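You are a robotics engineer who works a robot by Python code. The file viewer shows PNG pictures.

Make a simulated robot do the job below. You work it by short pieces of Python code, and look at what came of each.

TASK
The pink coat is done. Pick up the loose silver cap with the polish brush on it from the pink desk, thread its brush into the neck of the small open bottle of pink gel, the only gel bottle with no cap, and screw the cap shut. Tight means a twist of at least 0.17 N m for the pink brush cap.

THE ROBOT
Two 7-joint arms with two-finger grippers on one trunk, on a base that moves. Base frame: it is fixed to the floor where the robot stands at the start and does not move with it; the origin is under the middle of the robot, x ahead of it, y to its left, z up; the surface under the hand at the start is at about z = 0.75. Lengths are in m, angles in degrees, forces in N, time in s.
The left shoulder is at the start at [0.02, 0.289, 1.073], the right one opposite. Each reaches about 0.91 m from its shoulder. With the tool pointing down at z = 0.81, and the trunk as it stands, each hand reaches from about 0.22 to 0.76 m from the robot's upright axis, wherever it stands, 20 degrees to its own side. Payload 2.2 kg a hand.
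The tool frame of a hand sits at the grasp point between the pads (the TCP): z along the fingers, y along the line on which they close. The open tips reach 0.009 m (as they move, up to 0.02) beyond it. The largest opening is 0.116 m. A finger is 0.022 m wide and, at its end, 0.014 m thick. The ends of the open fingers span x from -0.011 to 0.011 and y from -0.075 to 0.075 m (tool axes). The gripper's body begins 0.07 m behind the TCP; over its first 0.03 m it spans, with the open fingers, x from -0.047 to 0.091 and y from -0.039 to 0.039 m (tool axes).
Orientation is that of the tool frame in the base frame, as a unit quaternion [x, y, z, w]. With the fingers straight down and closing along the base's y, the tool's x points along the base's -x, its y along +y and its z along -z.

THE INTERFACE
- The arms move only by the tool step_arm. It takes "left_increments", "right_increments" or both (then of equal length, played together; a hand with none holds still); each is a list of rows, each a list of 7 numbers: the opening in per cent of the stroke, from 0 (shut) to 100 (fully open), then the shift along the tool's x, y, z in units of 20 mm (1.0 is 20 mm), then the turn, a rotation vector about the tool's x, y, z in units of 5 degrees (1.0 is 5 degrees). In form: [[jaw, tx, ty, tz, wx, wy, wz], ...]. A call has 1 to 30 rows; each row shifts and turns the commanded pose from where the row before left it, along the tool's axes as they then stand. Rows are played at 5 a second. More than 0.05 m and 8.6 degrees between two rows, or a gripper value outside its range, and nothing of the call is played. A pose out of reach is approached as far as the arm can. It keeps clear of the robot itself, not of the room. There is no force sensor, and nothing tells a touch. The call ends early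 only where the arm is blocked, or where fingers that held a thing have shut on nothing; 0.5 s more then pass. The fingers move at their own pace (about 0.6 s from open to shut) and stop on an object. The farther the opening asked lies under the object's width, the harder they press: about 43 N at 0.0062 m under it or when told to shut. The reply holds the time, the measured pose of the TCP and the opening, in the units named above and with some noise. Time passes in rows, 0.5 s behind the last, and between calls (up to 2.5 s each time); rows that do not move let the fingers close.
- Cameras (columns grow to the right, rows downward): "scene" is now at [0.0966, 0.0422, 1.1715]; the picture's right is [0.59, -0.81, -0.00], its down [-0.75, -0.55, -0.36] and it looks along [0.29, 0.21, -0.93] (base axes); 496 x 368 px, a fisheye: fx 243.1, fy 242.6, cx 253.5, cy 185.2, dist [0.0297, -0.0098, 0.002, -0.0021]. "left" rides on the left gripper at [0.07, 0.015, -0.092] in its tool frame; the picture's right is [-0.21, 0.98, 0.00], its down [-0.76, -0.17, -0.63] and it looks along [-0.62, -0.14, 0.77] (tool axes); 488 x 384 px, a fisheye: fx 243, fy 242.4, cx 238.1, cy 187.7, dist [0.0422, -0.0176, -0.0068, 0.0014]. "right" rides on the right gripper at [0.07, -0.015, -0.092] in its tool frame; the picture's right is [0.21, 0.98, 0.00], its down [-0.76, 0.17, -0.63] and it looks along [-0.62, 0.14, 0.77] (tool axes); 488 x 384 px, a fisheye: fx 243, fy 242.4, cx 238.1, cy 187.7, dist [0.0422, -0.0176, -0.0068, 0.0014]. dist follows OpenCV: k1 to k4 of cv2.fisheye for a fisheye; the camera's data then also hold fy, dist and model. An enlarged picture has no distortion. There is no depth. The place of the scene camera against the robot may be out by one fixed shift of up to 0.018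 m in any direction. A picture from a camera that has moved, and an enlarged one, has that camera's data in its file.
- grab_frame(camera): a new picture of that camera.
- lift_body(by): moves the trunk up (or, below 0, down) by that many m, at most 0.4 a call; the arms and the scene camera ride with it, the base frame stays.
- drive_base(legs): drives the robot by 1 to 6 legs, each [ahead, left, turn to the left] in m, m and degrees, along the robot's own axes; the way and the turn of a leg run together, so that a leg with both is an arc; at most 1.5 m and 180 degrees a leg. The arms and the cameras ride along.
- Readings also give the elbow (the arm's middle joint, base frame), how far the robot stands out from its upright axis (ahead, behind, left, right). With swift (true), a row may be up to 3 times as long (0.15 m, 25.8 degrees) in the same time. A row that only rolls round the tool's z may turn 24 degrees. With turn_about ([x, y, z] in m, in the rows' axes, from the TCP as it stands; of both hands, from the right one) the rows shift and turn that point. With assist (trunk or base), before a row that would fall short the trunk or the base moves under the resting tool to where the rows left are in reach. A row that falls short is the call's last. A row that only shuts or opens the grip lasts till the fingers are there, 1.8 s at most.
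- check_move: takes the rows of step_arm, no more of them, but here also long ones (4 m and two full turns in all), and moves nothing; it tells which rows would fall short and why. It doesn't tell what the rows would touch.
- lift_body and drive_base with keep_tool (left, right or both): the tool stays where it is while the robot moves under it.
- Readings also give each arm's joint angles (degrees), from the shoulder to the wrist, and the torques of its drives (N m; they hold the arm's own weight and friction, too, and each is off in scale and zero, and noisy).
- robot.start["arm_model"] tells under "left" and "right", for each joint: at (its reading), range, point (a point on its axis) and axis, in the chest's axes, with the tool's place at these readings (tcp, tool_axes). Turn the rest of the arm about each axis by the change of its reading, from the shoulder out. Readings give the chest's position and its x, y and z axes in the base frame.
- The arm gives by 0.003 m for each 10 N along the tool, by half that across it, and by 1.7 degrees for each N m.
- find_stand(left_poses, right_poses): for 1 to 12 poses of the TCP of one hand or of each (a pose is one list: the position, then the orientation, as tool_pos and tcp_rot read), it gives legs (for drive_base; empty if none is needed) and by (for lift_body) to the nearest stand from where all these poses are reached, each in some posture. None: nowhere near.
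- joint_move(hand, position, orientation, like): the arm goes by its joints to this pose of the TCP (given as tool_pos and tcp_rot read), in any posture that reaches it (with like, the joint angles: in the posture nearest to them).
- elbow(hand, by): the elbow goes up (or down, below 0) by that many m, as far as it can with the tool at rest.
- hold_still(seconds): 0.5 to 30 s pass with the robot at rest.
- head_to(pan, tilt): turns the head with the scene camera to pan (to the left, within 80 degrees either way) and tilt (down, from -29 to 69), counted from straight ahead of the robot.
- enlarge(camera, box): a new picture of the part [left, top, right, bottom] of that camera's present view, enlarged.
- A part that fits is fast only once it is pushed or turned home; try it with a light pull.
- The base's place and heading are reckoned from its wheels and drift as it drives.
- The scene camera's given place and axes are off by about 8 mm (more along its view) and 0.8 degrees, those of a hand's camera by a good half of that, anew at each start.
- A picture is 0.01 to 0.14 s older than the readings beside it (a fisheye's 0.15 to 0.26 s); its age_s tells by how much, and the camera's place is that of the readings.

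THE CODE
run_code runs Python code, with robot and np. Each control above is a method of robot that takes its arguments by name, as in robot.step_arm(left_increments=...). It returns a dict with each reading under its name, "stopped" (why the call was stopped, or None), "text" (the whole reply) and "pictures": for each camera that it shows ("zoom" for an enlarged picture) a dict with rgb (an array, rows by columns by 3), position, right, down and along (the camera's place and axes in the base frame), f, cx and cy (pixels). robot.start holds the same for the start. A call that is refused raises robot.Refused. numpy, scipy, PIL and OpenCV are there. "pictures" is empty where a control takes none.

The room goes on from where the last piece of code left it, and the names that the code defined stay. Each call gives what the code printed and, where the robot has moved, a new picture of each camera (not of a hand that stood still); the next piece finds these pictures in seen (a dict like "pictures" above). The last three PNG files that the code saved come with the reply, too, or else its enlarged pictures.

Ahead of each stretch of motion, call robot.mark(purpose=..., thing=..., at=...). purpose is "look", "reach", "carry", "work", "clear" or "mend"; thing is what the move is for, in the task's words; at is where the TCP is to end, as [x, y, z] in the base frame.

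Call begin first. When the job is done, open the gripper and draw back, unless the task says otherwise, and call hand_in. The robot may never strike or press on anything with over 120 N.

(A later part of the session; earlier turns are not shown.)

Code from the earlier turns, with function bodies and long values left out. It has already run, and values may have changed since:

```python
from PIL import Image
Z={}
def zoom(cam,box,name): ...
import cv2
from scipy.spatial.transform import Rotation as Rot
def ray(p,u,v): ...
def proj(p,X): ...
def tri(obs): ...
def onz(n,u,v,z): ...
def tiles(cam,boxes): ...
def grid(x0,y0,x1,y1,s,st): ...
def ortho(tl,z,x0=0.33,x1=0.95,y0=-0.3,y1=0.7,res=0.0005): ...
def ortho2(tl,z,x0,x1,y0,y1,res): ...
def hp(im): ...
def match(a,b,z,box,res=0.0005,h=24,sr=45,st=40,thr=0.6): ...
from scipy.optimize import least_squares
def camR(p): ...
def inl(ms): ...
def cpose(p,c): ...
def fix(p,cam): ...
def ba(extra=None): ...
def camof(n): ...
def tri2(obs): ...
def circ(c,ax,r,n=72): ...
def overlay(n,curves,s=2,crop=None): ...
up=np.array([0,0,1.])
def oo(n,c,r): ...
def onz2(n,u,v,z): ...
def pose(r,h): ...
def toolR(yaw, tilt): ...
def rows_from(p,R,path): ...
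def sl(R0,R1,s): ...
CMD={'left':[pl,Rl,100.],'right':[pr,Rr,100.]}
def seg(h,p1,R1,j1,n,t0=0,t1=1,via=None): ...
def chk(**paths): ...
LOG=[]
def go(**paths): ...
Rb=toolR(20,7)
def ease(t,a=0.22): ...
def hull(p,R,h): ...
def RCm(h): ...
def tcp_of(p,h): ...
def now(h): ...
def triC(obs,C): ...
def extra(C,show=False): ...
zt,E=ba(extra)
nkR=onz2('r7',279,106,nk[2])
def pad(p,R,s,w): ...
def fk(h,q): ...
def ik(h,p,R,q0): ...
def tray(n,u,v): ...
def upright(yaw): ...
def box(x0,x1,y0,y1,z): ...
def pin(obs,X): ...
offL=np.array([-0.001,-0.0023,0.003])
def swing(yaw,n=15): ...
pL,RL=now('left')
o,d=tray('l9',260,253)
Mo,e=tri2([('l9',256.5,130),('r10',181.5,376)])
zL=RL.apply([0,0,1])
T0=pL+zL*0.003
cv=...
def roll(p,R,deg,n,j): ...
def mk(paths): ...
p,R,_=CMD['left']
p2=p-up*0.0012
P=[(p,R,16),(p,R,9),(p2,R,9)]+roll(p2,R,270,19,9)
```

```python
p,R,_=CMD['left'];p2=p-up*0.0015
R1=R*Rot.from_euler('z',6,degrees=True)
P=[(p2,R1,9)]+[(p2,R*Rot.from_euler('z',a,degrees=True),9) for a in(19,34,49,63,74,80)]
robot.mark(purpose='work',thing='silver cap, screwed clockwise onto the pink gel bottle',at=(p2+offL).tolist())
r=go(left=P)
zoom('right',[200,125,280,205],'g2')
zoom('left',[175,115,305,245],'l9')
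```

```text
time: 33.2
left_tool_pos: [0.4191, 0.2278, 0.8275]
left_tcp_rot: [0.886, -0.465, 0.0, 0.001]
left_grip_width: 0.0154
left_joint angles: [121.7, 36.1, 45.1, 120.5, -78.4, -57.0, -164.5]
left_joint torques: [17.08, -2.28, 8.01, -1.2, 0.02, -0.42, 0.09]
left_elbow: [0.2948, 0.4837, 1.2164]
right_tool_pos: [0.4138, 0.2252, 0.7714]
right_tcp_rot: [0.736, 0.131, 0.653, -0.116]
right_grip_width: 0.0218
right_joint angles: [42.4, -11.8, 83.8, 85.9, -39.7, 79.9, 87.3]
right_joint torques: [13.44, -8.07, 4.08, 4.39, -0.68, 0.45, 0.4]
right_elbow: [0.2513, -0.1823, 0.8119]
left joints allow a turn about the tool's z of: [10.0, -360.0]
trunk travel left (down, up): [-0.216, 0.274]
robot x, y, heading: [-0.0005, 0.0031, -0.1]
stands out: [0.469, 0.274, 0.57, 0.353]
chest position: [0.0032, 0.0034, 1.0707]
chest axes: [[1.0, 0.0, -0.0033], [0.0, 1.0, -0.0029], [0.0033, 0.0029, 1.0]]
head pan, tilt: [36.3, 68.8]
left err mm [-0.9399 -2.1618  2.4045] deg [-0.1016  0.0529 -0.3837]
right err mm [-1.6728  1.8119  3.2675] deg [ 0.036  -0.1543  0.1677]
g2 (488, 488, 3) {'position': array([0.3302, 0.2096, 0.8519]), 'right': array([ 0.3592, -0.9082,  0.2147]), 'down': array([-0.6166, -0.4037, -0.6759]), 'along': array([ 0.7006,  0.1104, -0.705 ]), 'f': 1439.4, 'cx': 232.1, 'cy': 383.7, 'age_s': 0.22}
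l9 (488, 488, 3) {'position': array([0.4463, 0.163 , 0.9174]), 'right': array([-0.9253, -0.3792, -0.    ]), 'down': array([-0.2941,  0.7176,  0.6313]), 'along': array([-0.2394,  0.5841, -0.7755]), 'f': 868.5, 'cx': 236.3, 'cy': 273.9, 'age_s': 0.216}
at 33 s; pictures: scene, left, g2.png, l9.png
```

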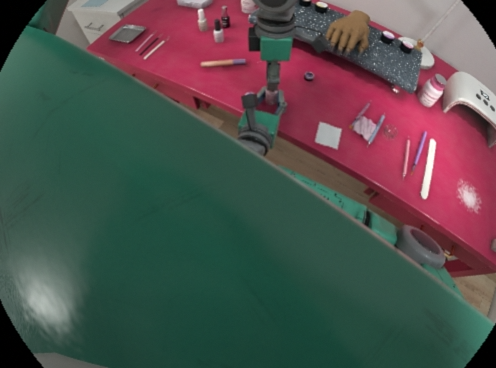

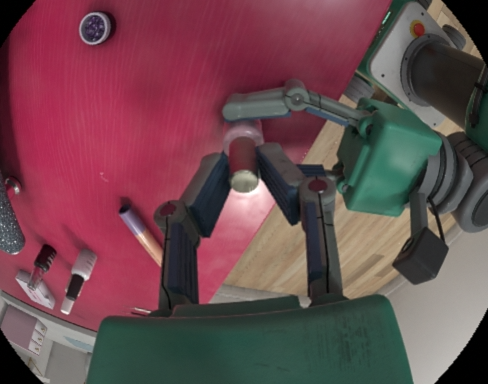

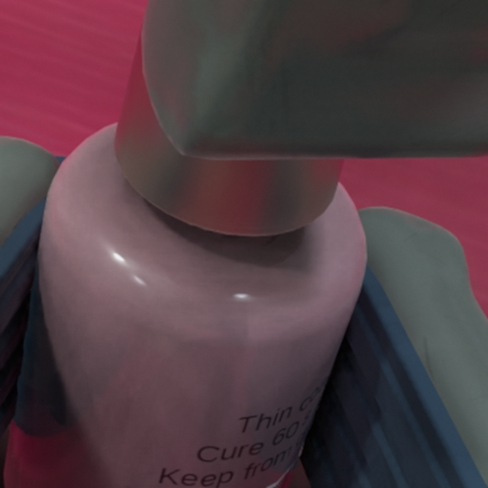

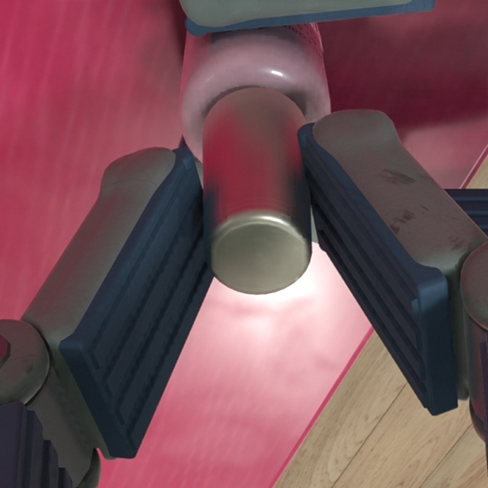

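```python
p,R,_=CMD['left']
P=[(p,R,21)]+roll(p,R,-280,14,21)
robot.mark(purpose='reach',thing='silver cap, new grip for the next turn',at=(p+offL).tolist())
r=go(left=P)
if r['stopped'] is None:
    p,R,_=CMD['left'];p2=p-up*0.001
    P=[(p,R,9),(p2,R,9)]+roll(p2,R,170,12,9)
    robot.mark(purpose='work',thing='silver cap, screwed clockwise onto the pink gel bottle',at=(p2+offL).tolist())
    r=go(left=P)
zoom('right',[200,125,280,205],'g3')
zoom('left',[175,115,305,245],'l9')
```

```text
time: 36.9
left_tool_pos: [0.4172, 0.228, 0.8266]
left_tcp_rot: [-0.384, 0.923, 0.001, 0.002]
left_grip_width: 0.0227
left_joint angles: [140.7, 2.8, 12.7, 120.6, -27.4, -23.1, 78.8]
left_joint torques: [16.11, 1.22, 2.0, -3.34, -0.02, -0.08, 0.04]
left_elbow: [0.273, 0.2985, 1.333]
right_tool_pos: [0.4125, 0.2236, 0.7723]
right_tcp_rot: [0.736, 0.131, 0.654, -0.117]
right_grip_width: 0.0218
right_joint angles: [42.4, -11.8, 83.8, 85.8, -39.7, 79.9, 87.4]
right_joint torques: [13.12, -8.87, 4.41, 4.8, -0.72, -0.06, 0.44]
right_elbow: [0.251, -0.1831, 0.8131]
left joints allow a turn about the tool's z of: [290.0, -130.0]
trunk travel left (down, up): [-0.216, 0.274]
robot x, y, heading: [-0.0005, 0.0031, -0.1]
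stands out: [0.477, 0.274, 0.362, 0.355]
chest position: [0.0026, 0.0016, 1.0713]
chest axes: [[1.0, 0.0, -0.0032], [0.0, 1.0, -0.0017], [0.0032, 0.0017, 1.0]]
head pan, tilt: [36.3, 68.8]
left err mm [-2.8399 -1.9618  1.5045] deg [ 0.1936 -0.1679  0.178 ]
right err mm [-2.9728  0.2119  4.1675] deg [ 0.1354 -0.2238  0.2292]
time: 40.5
left_tool_pos: [0.4188, 0.2286, 0.8267]
left_tcp_rot: [0.885, 0.465, 0.002, 0.001]
left_grip_width: 0.0152
left_joint angles: [128.6, 28.9, 35.2, 120.6, -72.0, -47.2, -56.5]
left_joint torques: [16.88, -1.06, 5.71, -2.61, -0.52, -0.96, -0.08]
left_elbow: [0.2915, 0.4491, 1.2564]
right_tool_pos: [0.4139, 0.2251, 0.7729]
right_tcp_rot: [0.737, 0.131, 0.653, -0.115]
right_grip_width: 0.0218
right_joint angles: [42.3, -12.0, 83.8, 85.7, -39.6, 80.0, 87.3]
right_joint torques: [12.92, -7.2, 4.72, 3.72, -1.08, 0.78, 0.53]
right_elbow: [0.2534, -0.1821, 0.8111]
left joints allow a turn about the tool's z of: [120.0, -310.0]
trunk travel left (down, up): [-0.216, 0.274]
robot x, y, heading: [-0.0005, 0.0031, -0.1]
stands out: [0.497, 0.274, 0.531, 0.354]
chest position: [0.0038, 0.002, 1.0722]
chest axes: [[1.0, 0.0, -0.0034], [0.0, 1.0, -0.0025], [0.0034, 0.0025, 1.0]]
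head pan, tilt: [36.3, 68.8]
left err mm [-1.2399 -1.3618  2.6045] deg [ 0.0042 -0.2563  0.437 ]
right err mm [-1.5728  1.7119  4.7675] deg [-0.0617 -0.0943  0.0779]
g3 (488, 488, 3) {'position': array([0.3304, 0.2102, 0.8521]), 'right': array([ 0.3581, -0.9086,  0.2146]), 'down': array([-0.619 , -0.4031, -0.674 ]), 'along': array([ 0.699 ,  0.1086, -0.7069]), 'f': 1439.4, 'cx': 232.1, 'cy': 383.7, 'age_s': 0.227}
l9 (488, 488, 3) {'position': array([0.4724, 0.2772, 0.9171]), 'right': array([ 0.6822, -0.7313,  0.0041]), 'down': array([-0.5693, -0.5277,  0.6304]), 'along': array([-0.4589, -0.4324, -0.7763]), 'f': 868.5, 'cx': 236.3, 'cy': 273.9, 'age_s': 0.19}
at 41 s; pictures: scene, left, g3.png, l9.png
```

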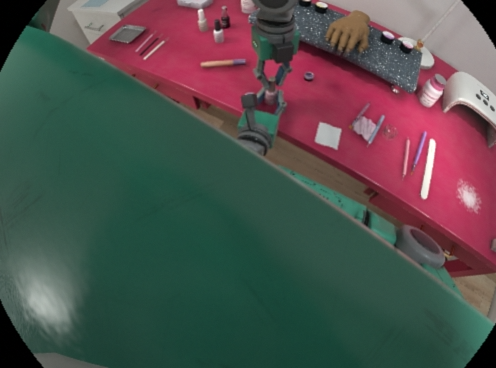

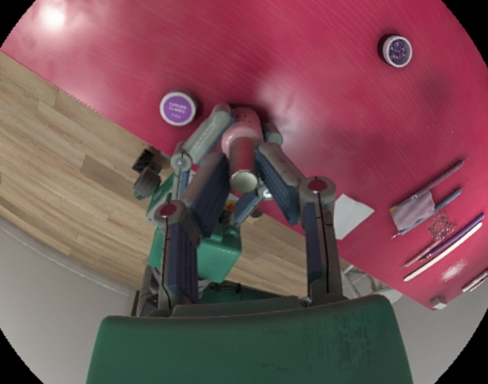

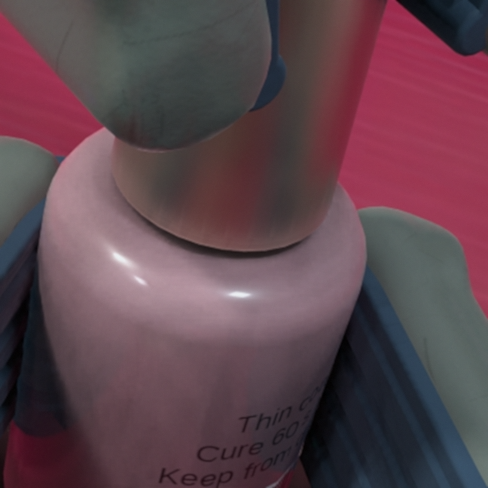

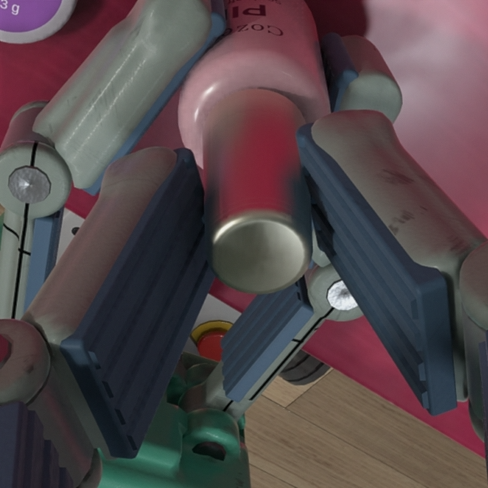

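```python
p,R,_=CMD['left']
P=roll(p,R,50,6,9)
robot.mark(purpose='work',thing='silver cap, tightened on the pink gel bottle',at=(p+offL).tolist())
r=go(left=P)
zoom('right',[200,125,280,205],'g4')
zoom('left',[175,115,305,245],'l9')
def rim(n):
    g=cv2.GaussianBlur(Z[n]['rgb'].astype(np.float32)[:,235:255,0].mean(1)[:,None],(0,0),0.8).ravel();d=np.diff(g)
    i=215+d[215:280].argmin();return i+0.5*(d[i-1]-d[i+1])/(d[i-1]-2*d[i]+d[i+1])
print([round(float(rim(n)),2) for n in('g2','g3','g4')])
```

```text
time: 42.3
left_tool_pos: [0.4185, 0.2286, 0.8271]
left_tcp_rot: [0.999, 0.042, 0.001, 0.0]
left_grip_width: 0.0152
left_joint angles: [124.8, 33.1, 40.7, 120.6, -76.1, -52.8, -104.9]
left_joint torques: [17.21, -0.72, 5.98, -1.1, -0.01, -0.93, -0.14]
left_elbow: [0.2921, 0.4684, 1.2323]
right_tool_pos: [0.4135, 0.225, 0.7729]
right_tcp_rot: [0.737, 0.13, 0.654, -0.11]
right_grip_width: 0.0196
right_joint angles: [42.3, -12.1, 83.8, 85.6, -39.6, 80.3, 86.9]
right_joint torques: [13.58, -7.65, 4.76, 3.51, -0.78, 0.83, 0.65]
right_elbow: [0.2504, -0.1837, 0.8132]
left joints allow a turn about the tool's z of: [70.0, -360.0]
trunk travel left (down, up): [-0.216, 0.274]
robot x, y, heading: [-0.0005, 0.0031, -0.1]
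stands out: [0.517, 0.274, 0.554, 0.354]
chest position: [0.0039, 0.0022, 1.0723]
chest axes: [[1.0, 0.0, -0.0034], [0.0, 1.0, -0.0027], [0.0034, 0.0027, 1.0]]
head pan, tilt: [36.3, 68.8]
left err mm [-1.5399 -1.3618  3.0045] deg [ 0.005  -0.1145 -0.1852]
right err mm [-1.9728  1.6119  4.7675] deg [-0.3947 -0.2402 -0.3937]
g4 (488, 488, 3) {'position': array([0.3302, 0.2115, 0.8498]), 'right': array([ 0.3545, -0.9083,  0.2221]), 'down': array([-0.6188, -0.4059, -0.6726]), 'along': array([ 0.7011,  0.101 , -0.7059]), 'f': 1439.4, 'cx': 232.1, 'cy': 383.7, 'age_s': 0.232}
l9 (488, 488, 3) {'position': array([0.4888, 0.2185, 0.9187]), 'right': array([-0.1301, -0.9915,  0.0008]), 'down': array([-0.7697,  0.1015,  0.6303]), 'along': array([-0.625 ,  0.0814, -0.7763]), 'f': 868.5, 'cx': 236.3, 'cy': 273.9, 'age_s': 0.195}
[234.99, 250.35, 276.42]
at 42 s; pictures: scene, right, left, g4.png, l9.png
```

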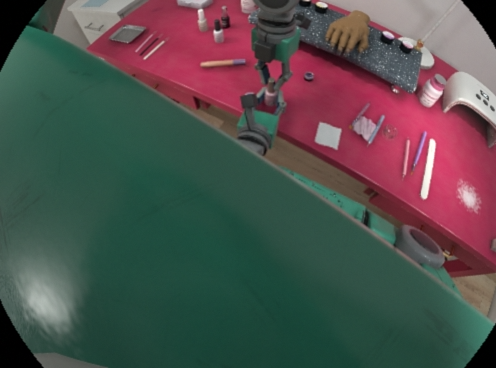

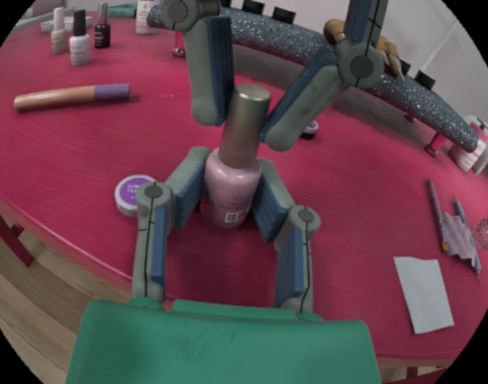

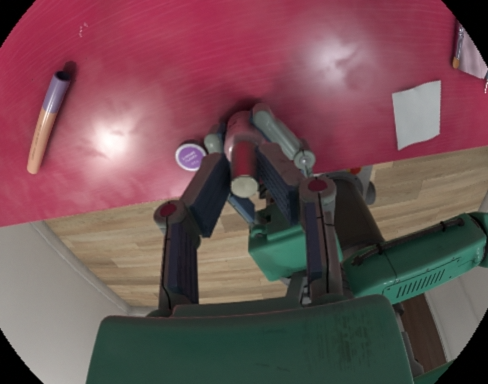

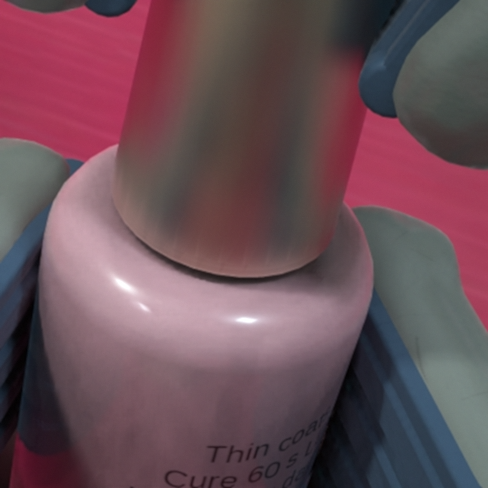

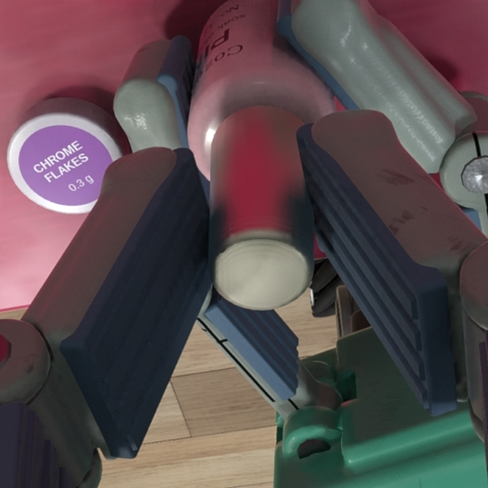

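```python
for i in range(3):
    h=robot.hold_still(seconds=0.5);print(h['time'],h['left_joint torques'],h['right_joint torques'],h['left_grip_width'],h['right_grip_width'])
print([x['left_joint torques'][6] for x in LOG])
zoom('right',[160,75,320,235],'r11')
zoom('scene',[252,68,294,110],'s9')
zoom('left',[190,95,300,205],'l9')
bb=np.array([nkR[0],nkR[1],zt])
cv=[circ(bb+up*0.002,up,0.0133),circ(bb+up*0.035,up,0.0133),circ(bb+up*0.041,up,0.0087),circ(bb+up*0.074,up,0.0065)]
for n in('r11','s9','l9'):overlay(n,cv,2)
```

```text
42.8 [16.83, -0.25, 5.93, -1.61, -0.11, -1.0, -0.03] [13.89, -7.16, 5.02, 3.39, -0.79, 0.82, 0.66] 0.0152 0.0196
43.3 [17.47, -0.09, 5.87, -1.77, -0.09, -0.91, -0.16] [13.74, -7.27, 4.99, 3.58, -0.81, 0.77, 0.67] 0.0152 0.0196
43.8 [16.81, -0.68, 6.09, -1.71, -0.12, -0.93, -0.12] [13.67, -7.04, 5.29, 3.71, -0.85, 0.79, 0.6] 0.0152 0.0196
[0.14, 0.05, 0.02, -0.03, -0.03, 0.0, -0.04, 0.09, 0.02, -0.01, 0.09, 0.04, -0.08, -0.14]
r11 (488, 488, 3) {'position': array([0.3301, 0.2115, 0.8498]), 'right': array([ 0.3551, -0.9081,  0.2219]), 'down': array([-0.6188, -0.4062, -0.6724]), 'along': array([ 0.7007,  0.1015, -0.7061]), 'f': 668.4, 'cx': 237.6, 'cy': 348.2, 'age_s': 0.234}
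s9 (496, 496, 3) {'position': array([0.0957, 0.0424, 1.1721]), 'right': array([ 0.5926, -0.8055,  0.0001]), 'down': array([-0.752 , -0.5533, -0.3583]), 'along': array([ 0.2887,  0.2122, -0.9336]), 'f': 1850.3, 'cx': 86.4, 'cy': 1029.7, 'age_s': 0.184}
l9 (488, 488, 3) {'position': array([0.4888, 0.2185, 0.9187]), 'right': array([-0.1304, -0.9915,  0.0009]), 'down': array([-0.7695,  0.1018,  0.6305]), 'along': array([-0.6251,  0.0816, -0.7762]), 'f': 1013.6, 'cx': 212.3, 'cy': 413.8, 'age_s': 0.197}
at 44 s; pictures: scene, ov_r11.png, ov_s9.png, ov_l9.png
```

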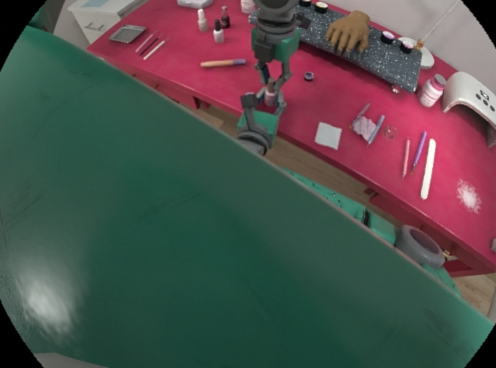

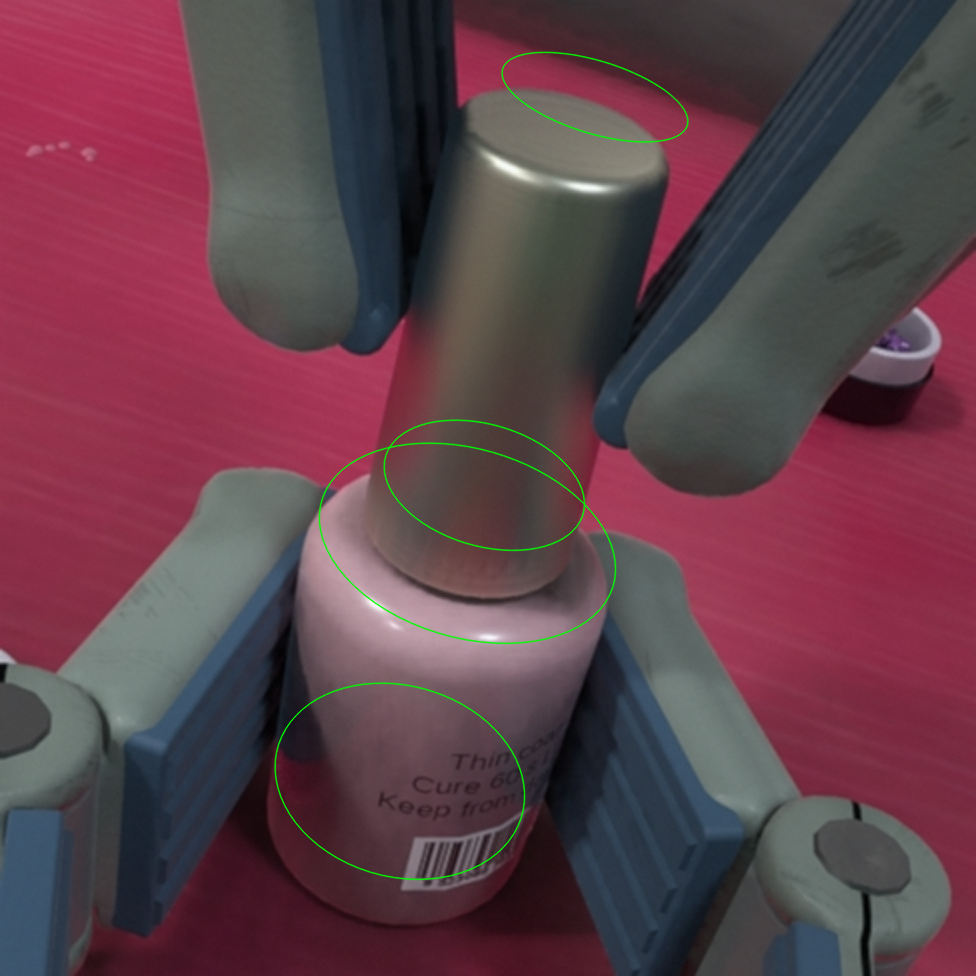

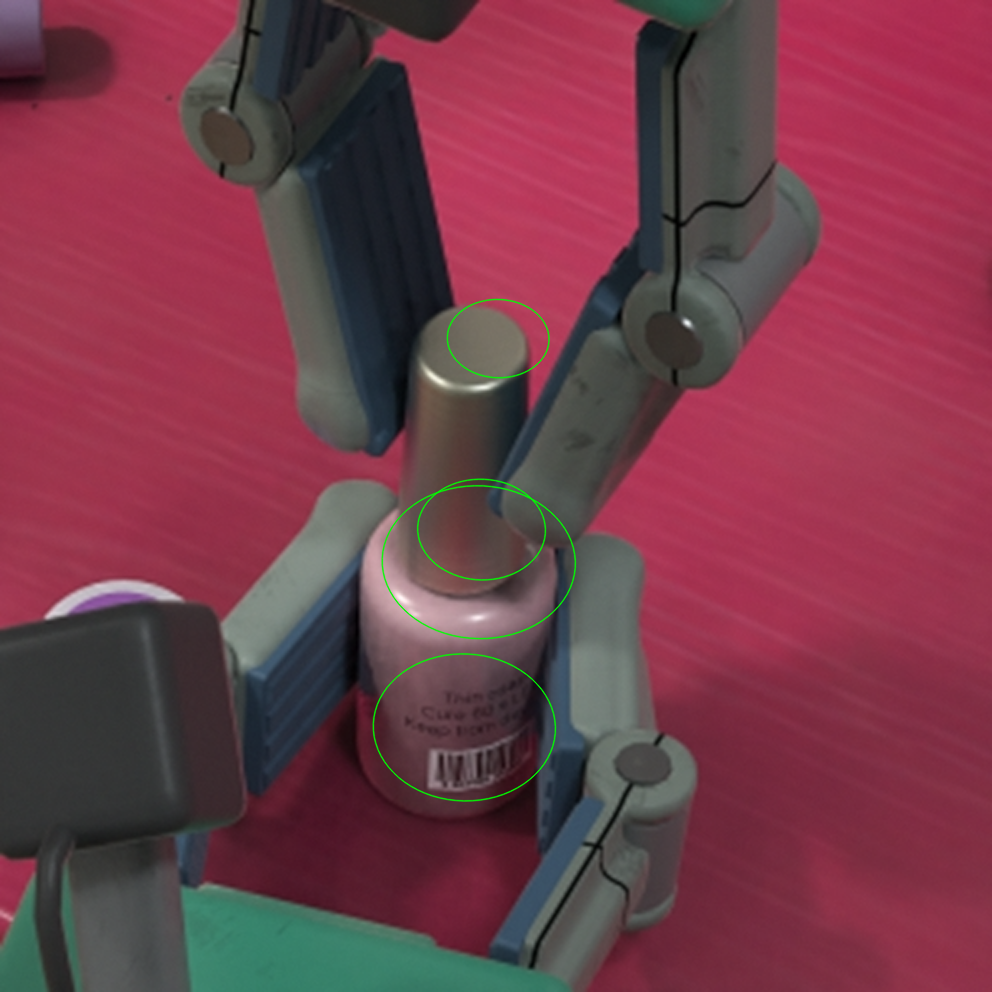

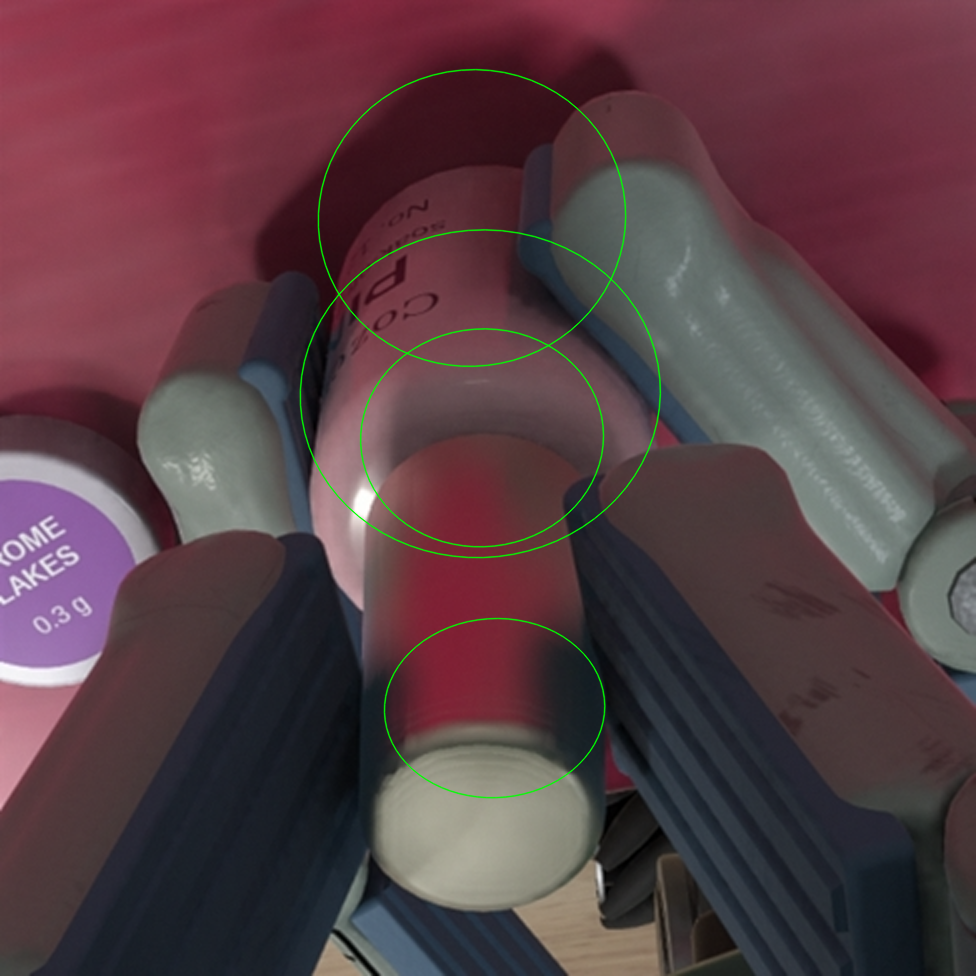

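```python
o,d=tray('l9',241,413);cx=o+d*(0.0033-o[2])/d[2];print(cx)
def about(p,R,c,angs,j):
    w=p+R.apply(c);out=[]
    for a in angs:
        Q=R*Rot.from_euler('z',a,degrees=True);out.append((w-Q.apply(c),Q,j))
    return out
p,R,_=CMD['left']
P=about(p,R,np.array([-0.003,0,0]),[0,0,1.5,3,4.5,6,7,7.7,8.1,8.3],0)
PR=[(CMD['right'][0],CMD['right'][1],0)]*len(P)
robot.mark(purpose='work',thing='silver cap, tightened on the pink gel bottle',at=(p+offL).tolist())
r=go(left=P,right=PR)
for i in range(2):
    h=robot.hold_still(seconds=0.5);print(h['time'],h['left_joint torques'],h['right_joint torques'],h['left_grip_width'],h['right_grip_width'])
zoom('right',[200,125,280,205],'g5')
zoom('right',[160,75,320,235],'r12')
zoom('left',[190,95,300,205],'l10')
```

```text
[-0.0051 -0.0006  0.0033]
time: 46.2
left_tool_pos: [0.4187, 0.2281, 0.8272]
left_tcp_rot: [1.0, -0.027, 0.002, 0.0]
left_grip_width: 0.0142
left_joint angles: [124.5, 33.3, 41.1, 120.6, -76.3, -53.2, -112.8]
left_joint torques: [17.72, -0.31, 5.54, -1.9, -0.25, -1.24, -0.1]
left_elbow: [0.2929, 0.4693, 1.2327]
right_tool_pos: [0.4134, 0.2249, 0.7729]
right_tcp_rot: [0.737, 0.131, 0.653, -0.112]
right_grip_width: 0.0196
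right_joint angles: [42.3, -12.1, 83.8, 85.7, -39.6, 80.3, 87.0]
right_joint torques: [13.9, -7.25, 4.36, 3.63, -0.88, 0.82, 0.53]
right_elbow: [0.2537, -0.1826, 0.8131]
left joints allow a turn about the tool's z of: [60.0, -360.0]
right joints allow a turn about the tool's z of: [30.0, -130.0]
trunk travel left (down, up): [-0.216, 0.274]
robot x, y, heading: [-0.0005, 0.0031, -0.1]
stands out: [0.516, 0.274, 0.555, 0.354]
chest position: [0.0038, 0.0021, 1.0723]
chest axes: [[1.0, 0.0, -0.0034], [0.0, 1.0, -0.0026], [0.0034, 0.0026, 1.0]]
head pan, tilt: [36.3, 68.8]
left err mm [-1.3463 -1.4276  3.1045] deg [-0.0066 -0.229   0.2068]
right err mm [-2.0728  1.5119  4.7675] deg [-0.3154 -0.1391 -0.1465]
46.8 [17.46, 0.19, 6.5, -1.27, -0.29, -1.06, -0.04] [13.55, -7.33, 4.85, 3.71, -0.94, 0.76, 0.68] 0.0142 0.0196
47.3 [17.78, 0.04, 6.28, -1.61, -0.3, -0.99, -0.02] [13.09, -7.22, 4.49, 3.21, -0.87, 0.89, 0.64] 0.0142 0.0196
g5 (488, 488, 3) {'position': array([0.3302, 0.2114, 0.8498]), 'right': array([ 0.3556, -0.9082,  0.2206]), 'down': array([-0.6191, -0.4057, -0.6724]), 'along': array([ 0.7002,  0.1026, -0.7066]), 'f': 1439.4, 'cx': 232.1, 'cy': 383.7, 'age_s': 0.232}
r12 (488, 488, 3) {'position': array([0.3302, 0.2114, 0.8498]), 'right': array([ 0.3556, -0.9082,  0.2206]), 'down': array([-0.6191, -0.4057, -0.6724]), 'along': array([ 0.7002,  0.1026, -0.7066]), 'f': 668.4, 'cx': 237.6, 'cy': 348.2, 'age_s': 0.232}
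l10 (488, 488, 3) {'position': array([0.4869, 0.2085, 0.9183]), 'right': array([-0.2668, -0.9638, -0.0015]), 'down': array([-0.7483,  0.2061,  0.6305]), 'along': array([-0.6073,  0.1693, -0.7763]), 'f': 1013.6, 'cx': 212.3, 'cy': 413.8, 'age_s': 0.195}
at 47 s; pictures: scene, left, g5.png, r12.png, l10.png
```

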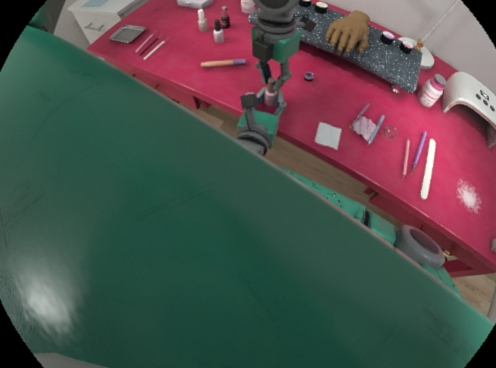

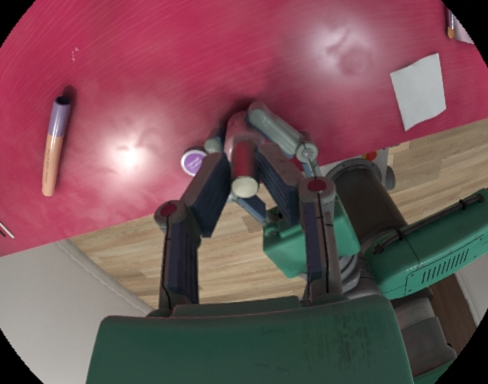

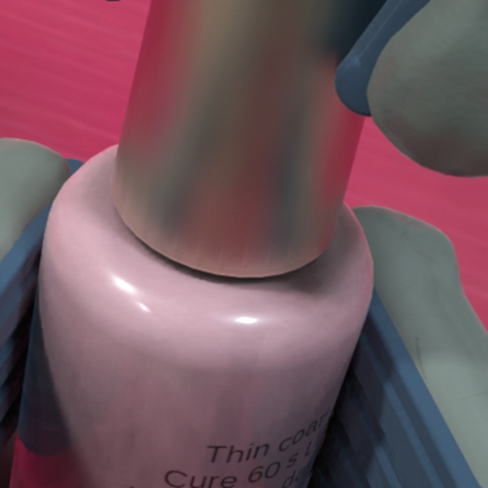

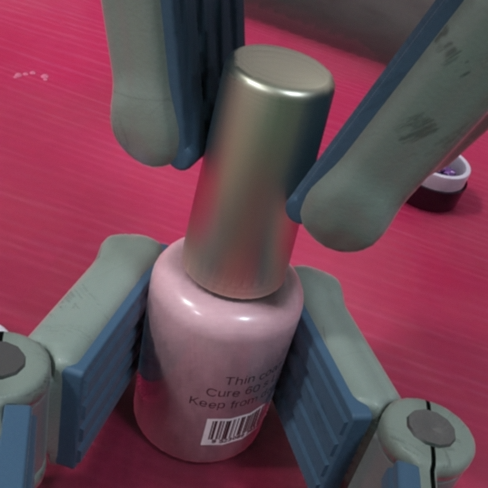

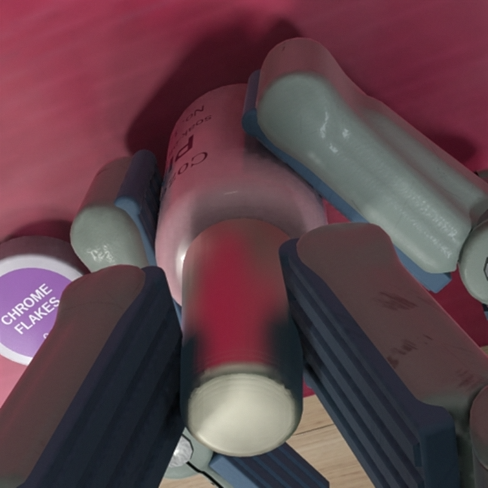

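```python
def rim2(n):
    out=[]
    for c in range(200,290,10):
        g=cv2.GaussianBlur(Z[n]['rgb'].astype(np.float32)[:,c:c+10,0].mean(1)[:,None],(0,0),0.8).ravel();d=np.diff(g)
        i=215+d[215:290].argmin();out.append(i+0.5*(d[i-1]-d[i+1])/(d[i-1]-2*d[i]+d[i+1]))
    return np.array(out)
print(rim2('g5')-rim2('g4'))
A=Z['g4']['rgb'].astype(np.float32).mean(2);B=Z['g5']['rgb'].astype(np.float32).mean(2)
print('label',cv2.phaseCorrelate(A[410:488,150:320].copy(),B[410:488,150:320].copy(),cv2.createHanningWindow((170,78),cv2.CV_32F)))
ims=[]
for n,y in(('g3',175),('g4',200),('g5',200)):
    g=Z[n]['rgb'].astype(np.float32).mean(2)[y:y+90,105:345]
    ims.append(np.clip(128+18*(cv2.GaussianBlur(g,(0,0),0.8)-cv2.GaussianBlur(g,(0,0),3)),0,255))
Image.fromarray(cv2.resize(np.vstack(ims),None,fx=4,fy=4,interpolation=cv2.INTER_CUBIC).clip(0,255).astype(np.uint8)).save('cmp.png')
Image.fromarray(np.hstack([Z['r11']['rgb'],Z['r12']['rgb']])).save('cmp2.png')
Image.fromarray(np.hstack([Z['l9']['rgb'],Z['l10']['rgb']])).save('cmp3.png')
```

```text
[0.0744 0.0553 0.0516 0.0402 0.0726 0.0075 0.1156 0.053  0.1777]
label ((0.15980867423216694, 0.07045972825108038), 0.9199644119209713)
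at 47 s; pictures: cmp.png, cmp2.png, cmp3.png
```

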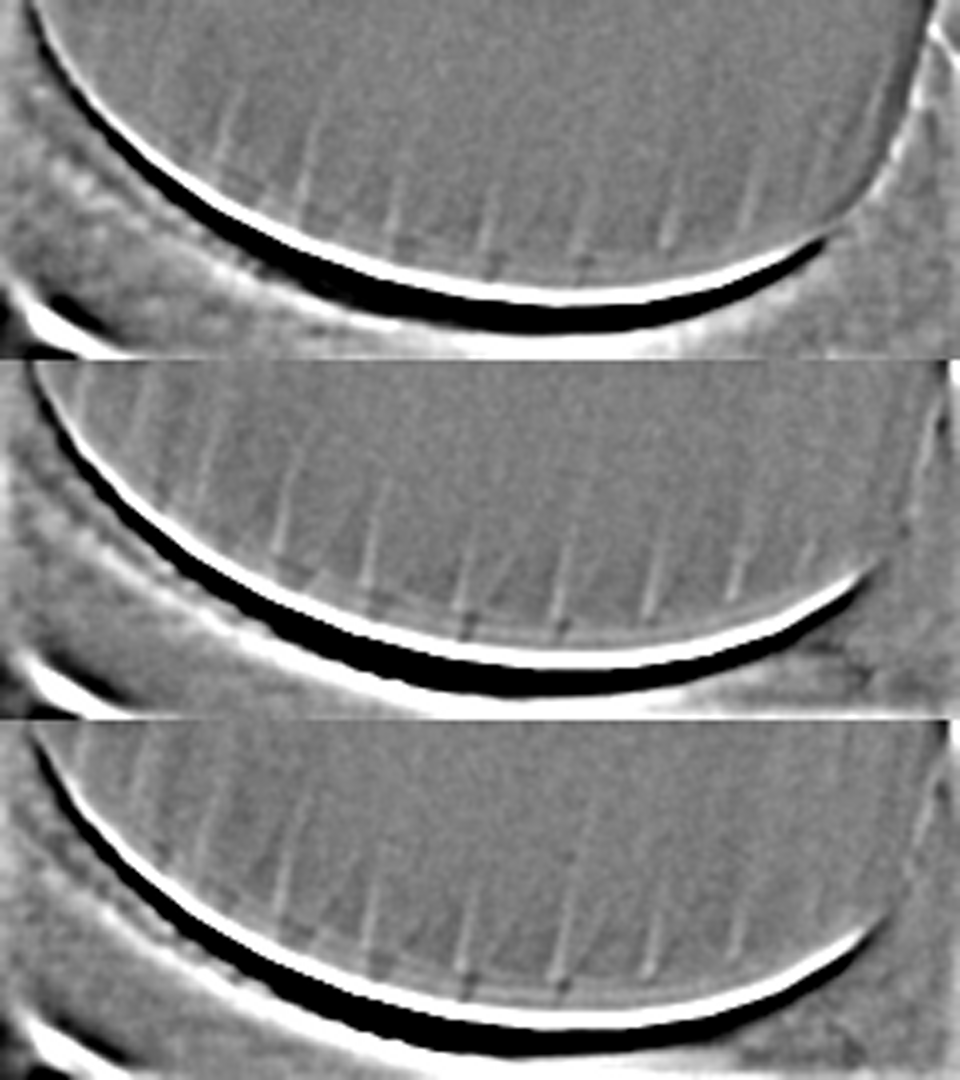

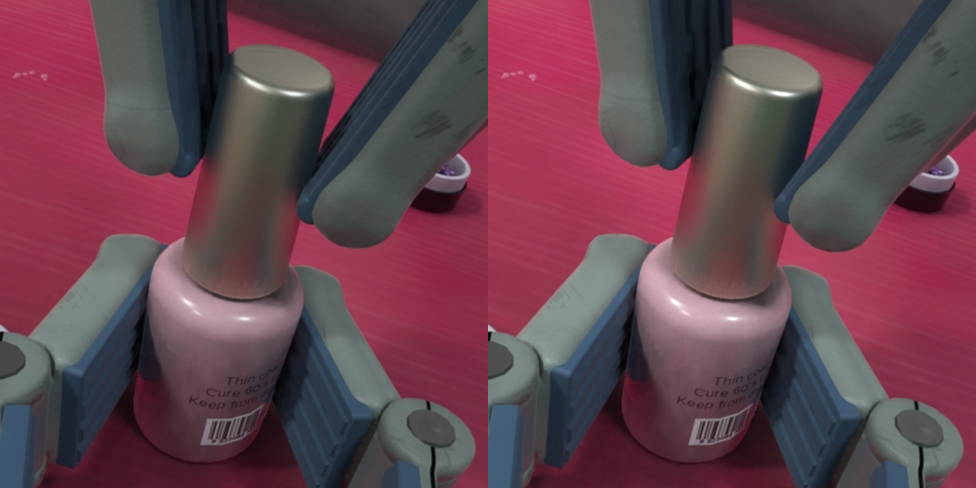

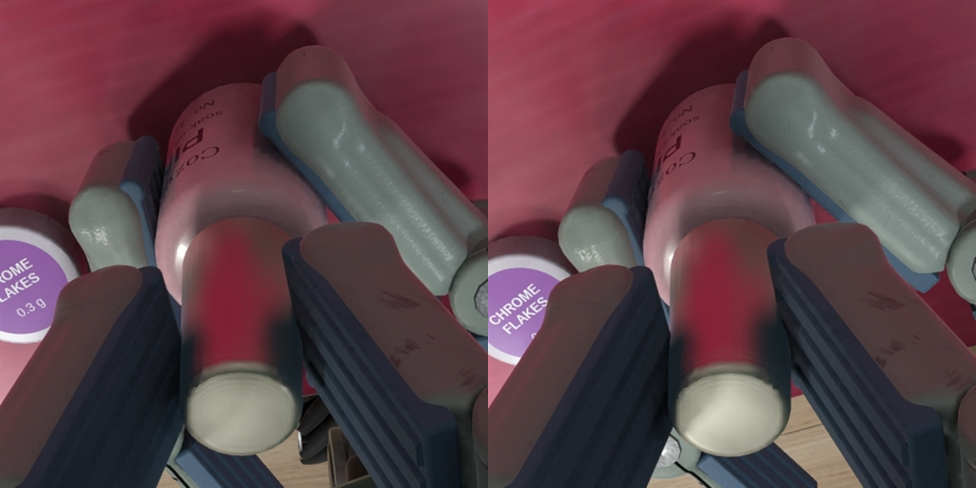

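```python
def warp(src,dst):
    s=dst['f']/src['f']
    Mx=np.array([[s,0,dst['cx']-s*src['cx']],[0,s,dst['cy']-s*src['cy']]])
    return cv2.warpAffine(src['rgb'].astype(np.float32),Mx,dst['rgb'].shape[:2],flags=cv2.INTER_CUBIC)
def shift(A,B,u,v,h=20,sr=14):
    A=hp(A);B=hp(B)
    r_=cv2.matchTemplate(B[v-h-sr:v+h+sr+1,u-h-sr:u+h+sr+1],A[v-h:v+h+1,u-h:u+h+1],cv2.TM_CCOEFF_NORMED)
    k,l=np.unravel_index(r_.argmax(),r_.shape)
    if k in(0,r_.shape[0]-1) or l in(0,r_.shape[1]-1):return None
    dk=0.5*(r_[k-1,l]-r_[k+1,l])/(r_[k-1,l]-2*r_[k,l]+r_[k+1,l]);dl=0.5*(r_[k,l-1]-r_[k,l+1])/(r_[k,l-1]-2*r_[k,l]+r_[k,l+1])
    return np.array([l+dl-sr,k+dk-sr,r_[k,l]]).round(2)
ref=Z['r12'];A=ref['rgb'].astype(np.float32)
for n in('r9','r10','r11'):
    B=warp(Z[n],ref);print(n,shift(A,B,36,76,20,12),shift(A,B,452,192,16,12),shift(A,B,235,410))
ref=Z['g5'];A=ref['rgb'].astype(np.float32)
for n in('r9','g0','g1','g2','g3','g4','r11'):
    B=warp(Z[n],ref);print(n,shift(A,B,50,85,32,14),shift(A,B,235,450,20,14))
for n in('g0','g1','g2','g3','g4','r11','g5'):
    p_,R_=tcp_of(Z[n],'right');print(n,p_,np.degrees((R_*Rb.inv()).as_rotvec()))
# wrench from wrist torques
for h_,q in(('left',r['left_joint angles']),('right',r['right_joint angles'])):
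    q=np.array(q);a0,B0,_=fk(h_,q);J=[]
    for i in range(7):
        dq=q.copy();dq[i]+=0.01;a1,B1,_=fk(h_,dq);J.append(np.r_[a1-a0,(B1*B0.inv()).as_rotvec()]/np.radians(0.01))
    print(h_);print(np.array(J).round(3))
```

```text
r9 None None [ -1.67 -12.66   0.54]
r10 None [-1.83 -0.05  0.99] None
r11 [-0.38 -0.12  0.98] [-0.17  0.23  0.99] [-0.01 -0.01  1.  ]
r9 [-7.02  2.02  0.94] [-7.19 -0.94  0.42]
g0 [-7.82  0.96  0.95] [-6.96 -0.71  0.43]
g1 [6.31 9.   0.89] [-7.36 -1.39  0.43]
g2 [0.25 2.93 0.94] [-7.39 -1.43  0.43]
g3 None [-7.67 -0.83  0.44]
g4 [-2.6  -0.1   0.95] [-0.08 -0.09  1.  ]
r11 [ 0.98 -0.03  0.91] [-0.09 -0.69  0.96]
g0 [0.414  0.2235 0.7706] [ 0.0374 -0.1881  0.1154]
g1 [0.4137 0.224  0.7716] [-0.1832 -0.1538  0.1113]
g2 [0.4134 0.2238 0.7715] [-0.0881 -0.2413  0.0961]
g3 [0.4135 0.2242 0.7715] [-0.1359 -0.0964 -0.0059]
g4 [0.4135 0.2246 0.7693] [-0.5541 -0.2369 -0.2031]
r11 [0.4134 0.2247 0.7693] [-0.5487 -0.2155 -0.1688]
g5 [0.4134 0.2247 0.7692] [-0.4839 -0.1732 -0.1456]
left
[[ 0.243  0.     0.396 -0.    -1.     0.   ]
 [ 0.052  0.188  0.036 -0.567  0.     0.824]
 [ 0.103 -0.355  0.261 -0.688 -0.549 -0.474]
 [-0.445 -0.083 -0.085  0.032  0.63  -0.776]
 [-0.156 -0.056 -0.001 -0.273  0.752  0.599]
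 [ 0.07  -0.196 -0.    -0.942 -0.337 -0.007]
 [ 0.     0.     0.    -0.006 -0.003  1.   ]]
right
[[ 0.298  0.     0.391 -0.    -1.     0.   ]
 [ 0.345 -0.484 -0.378 -0.739 -0.    -0.674]
 [ 0.307 -0.086  0.255  0.659  0.21  -0.723]
 [-0.282  0.136  0.275  0.719  0.106  0.686]
 [-0.026  0.001 -0.203 -0.17   0.985  0.027]
 [ 0.069 -0.196 -0.01  -0.125  0.005 -0.992]
 [ 0.    -0.     0.     0.935  0.336 -0.116]]
at 47 s; pictures: none, as the robot has not moved
```

```python
p,R,_=CMD['left']
P=about(p,R,np.array([-0.0045,0,0]),[8.5,17,25.5],0)
robot.mark(purpose='work',thing='silver cap, tightened on the pink gel bottle',at=(P[-1][0]+offL).tolist())
r=go(left=P)
zoom('right',[200,125,280,205],'g6')
zoom('right',[160,75,320,235],'r13')
zoom('left',[190,95,300,205],'l11')
```

```text
time: 48.2
left_tool_pos: [0.4187, 0.2248, 0.8259]
left_tcp_rot: [0.969, -0.245, 0.0, 0.002]
left_grip_width: 0.0142
left_joint angles: [122.9, 34.7, 43.5, 120.7, -77.4, -55.3, -137.3]
left_joint torques: [18.08, -0.31, 6.46, -2.29, -0.73, -0.56, -0.18]
left_elbow: [0.2934, 0.4781, 1.2247]
right_tool_pos: [0.4142, 0.2252, 0.7712]
right_tcp_rot: [0.739, 0.128, 0.652, -0.111]
right_grip_width: 0.0194
right_joint angles: [42.3, -12.3, 84.1, 85.6, -39.3, 80.5, 86.8]
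right_joint torques: [13.02, -7.19, 3.59, 4.77, -1.05, 0.62, 0.61]
right_elbow: [0.2528, -0.1811, 0.813]
left joints allow a turn about the tool's z of: [30.0, -360.0]
trunk travel left (down, up): [-0.216, 0.274]
robot x, y, heading: [-0.0005, 0.0031, -0.1]
stands out: [0.498, 0.274, 0.562, 0.354]
chest position: [0.0031, 0.0033, 1.0702]
chest axes: [[1.0, 0.0, -0.0034], [0.0, 1.0, -0.0027], [0.0034, 0.0027, 1.0]]
head pan, tilt: [36.3, 68.8]
left err mm [-0.7972 -2.8188  1.8045] deg [-0.2221  0.057   0.4216]
right err mm [-1.2728  1.8119  3.0675] deg [-0.2167  0.1197 -0.4914]
g6 (488, 488, 3) {'position': array([0.3316, 0.2113, 0.8501]), 'right': array([ 0.349 , -0.9117,  0.217 ]), 'down': array([-0.6265, -0.3992, -0.6695]), 'along': array([ 0.6969,  0.0976, -0.7104]), 'f': 1439.4, 'cx': 232.1, 'cy': 383.7, 'age_s': 0.234}
r13 (488, 488, 3) {'position': array([0.3316, 0.2113, 0.8501]), 'right': array([ 0.349 , -0.9117,  0.217 ]), 'down': array([-0.6265, -0.3992, -0.6695]), 'along': array([ 0.6969,  0.0976, -0.7104]), 'f': 668.4, 'cx': 237.6, 'cy': 348.2, 'age_s': 0.234}
l11 (488, 488, 3) {'position': array([0.4717, 0.1784, 0.9192]), 'right': array([-0.6525, -0.7577,  0.0029]), 'down': array([-0.5872,  0.508 ,  0.6302]), 'along': array([-0.479 ,  0.4096, -0.7764]), 'f': 1013.6, 'cx': 212.3, 'cy': 413.8, 'age_s': 0.198}
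at 48 s; pictures: scene, left, g6.png, r13.png, l11.png
```

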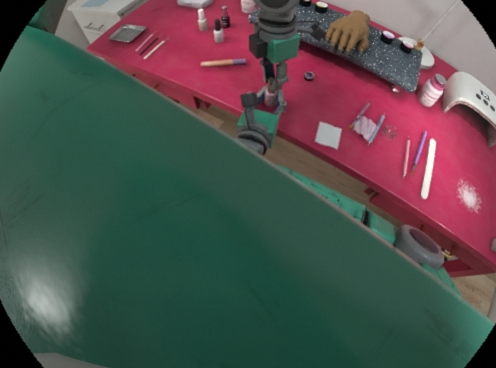

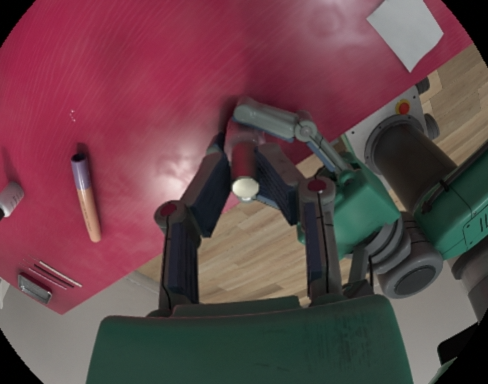

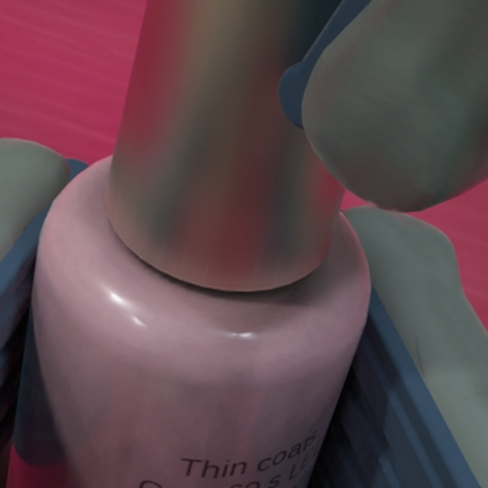

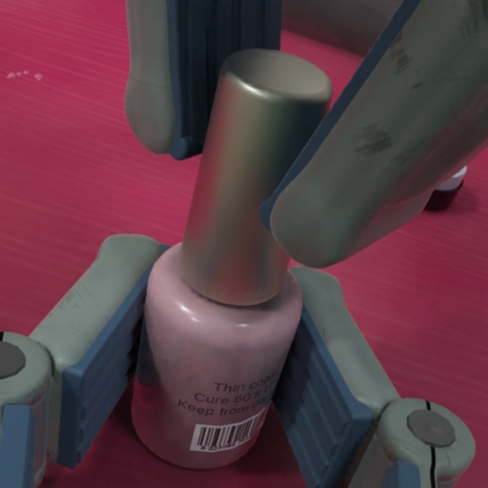

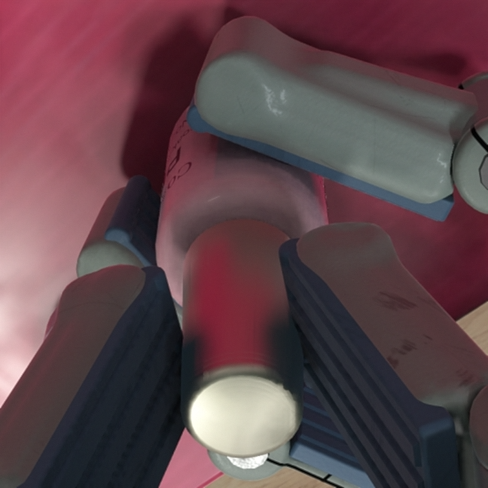

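```python
def rimpts(n,y0,y1):
    out=[]
    for c in range(150,300,6):
        g=cv2.GaussianBlur(Z[n]['rgb'].astype(np.float32)[:,c-1:c+2,0].mean(1)[:,None],(0,0),0.8).ravel();d=np.diff(g)
        i=y0+d[y0:y1].argmin();out.append((c,i+0.5+0.5*(d[i-1]-d[i+1])/(d[i-1]-2*d[i]+d[i+1])))
    return np.array(out)
ref=fix(Z['g5'],'right')
def same(n):
    q=dict(Z[n]);q.update({k:ref[k] for k in('position','right','down','along')});return q
zr=zt+0.0412;ims=[];U={}
for n,m,(y0,y1) in(('g3','g3',(205,262)),('g5','r12',(228,282)),('g6','r13',(250,297))):
    P_=[]
    for u,v in rimpts(n,y0,y1):
        o,d=ray(same(n),u,v);P_.append((o+d*(zr-o[2])/d[2])[:2])
    P_=np.array(P_);s=least_squares(lambda c:np.linalg.norm(P_-c,axis=1)-0.0087,[0.42,0.226],loss='soft_l1',f_scale=1e-4,x_scale=1e-3);c=s.x
    print(n,c,np.median(np.abs(s.fun)))
    th=np.radians(np.arange(140,260,0.15));rows=[]
    for src,rad,zs,gain in((n,0.0087,np.arange(0.003,0.0002,-0.00003),18),(m,0.0133,np.arange(-0.012,-0.036,-0.0001),3)):
        T,H=np.meshgrid(th,zs);X=np.stack([c[0]+rad*np.cos(T),c[1]+rad*np.sin(T),zr+H],-1)
        uv=proj(same(src),X.reshape(-1,3)).reshape(T.shape+(2,)).astype(np.float32)
        g=Z[src]['rgb'].astype(np.float32).mean(2);g=128+gain*(cv2.GaussianBlur(g,(0,0),0.7)-cv2.GaussianBlur(g,(0,0),3))
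        rows.append(cv2.remap(g,uv[...,0],uv[...,1],cv2.INTER_CUBIC))
    ims+=rows;U[n]=rows
    pr_=rows[0][:70].mean(0)-128;print('stripe phase',np.degrees(np.angle((pr_*np.exp(32j*th)).sum()))/32%11.25)
print('label shift deg',cv2.phaseCorrelate(U['g5'][1].copy(),U['g6'][1].copy()))
Image.fromarray(np.vstack(ims).clip(0,255).astype(np.uint8)).save('cmp.png')
```

```text
g3 [0.4176 0.2263] 9.212829070570638e-06
stripe phase 11.022729884889548
g5 [0.415  0.2252] 8.18152758681051e-06
stripe phase 7.8422293937792205
g6 [0.4134 0.225 ] 9.959303798854485e-06
stripe phase 4.05387874204626
label shift deg ((-0.04565235684157187, -0.47488939715728407), 0.18388586471478144)
at 48 s; pictures: cmp.png
```

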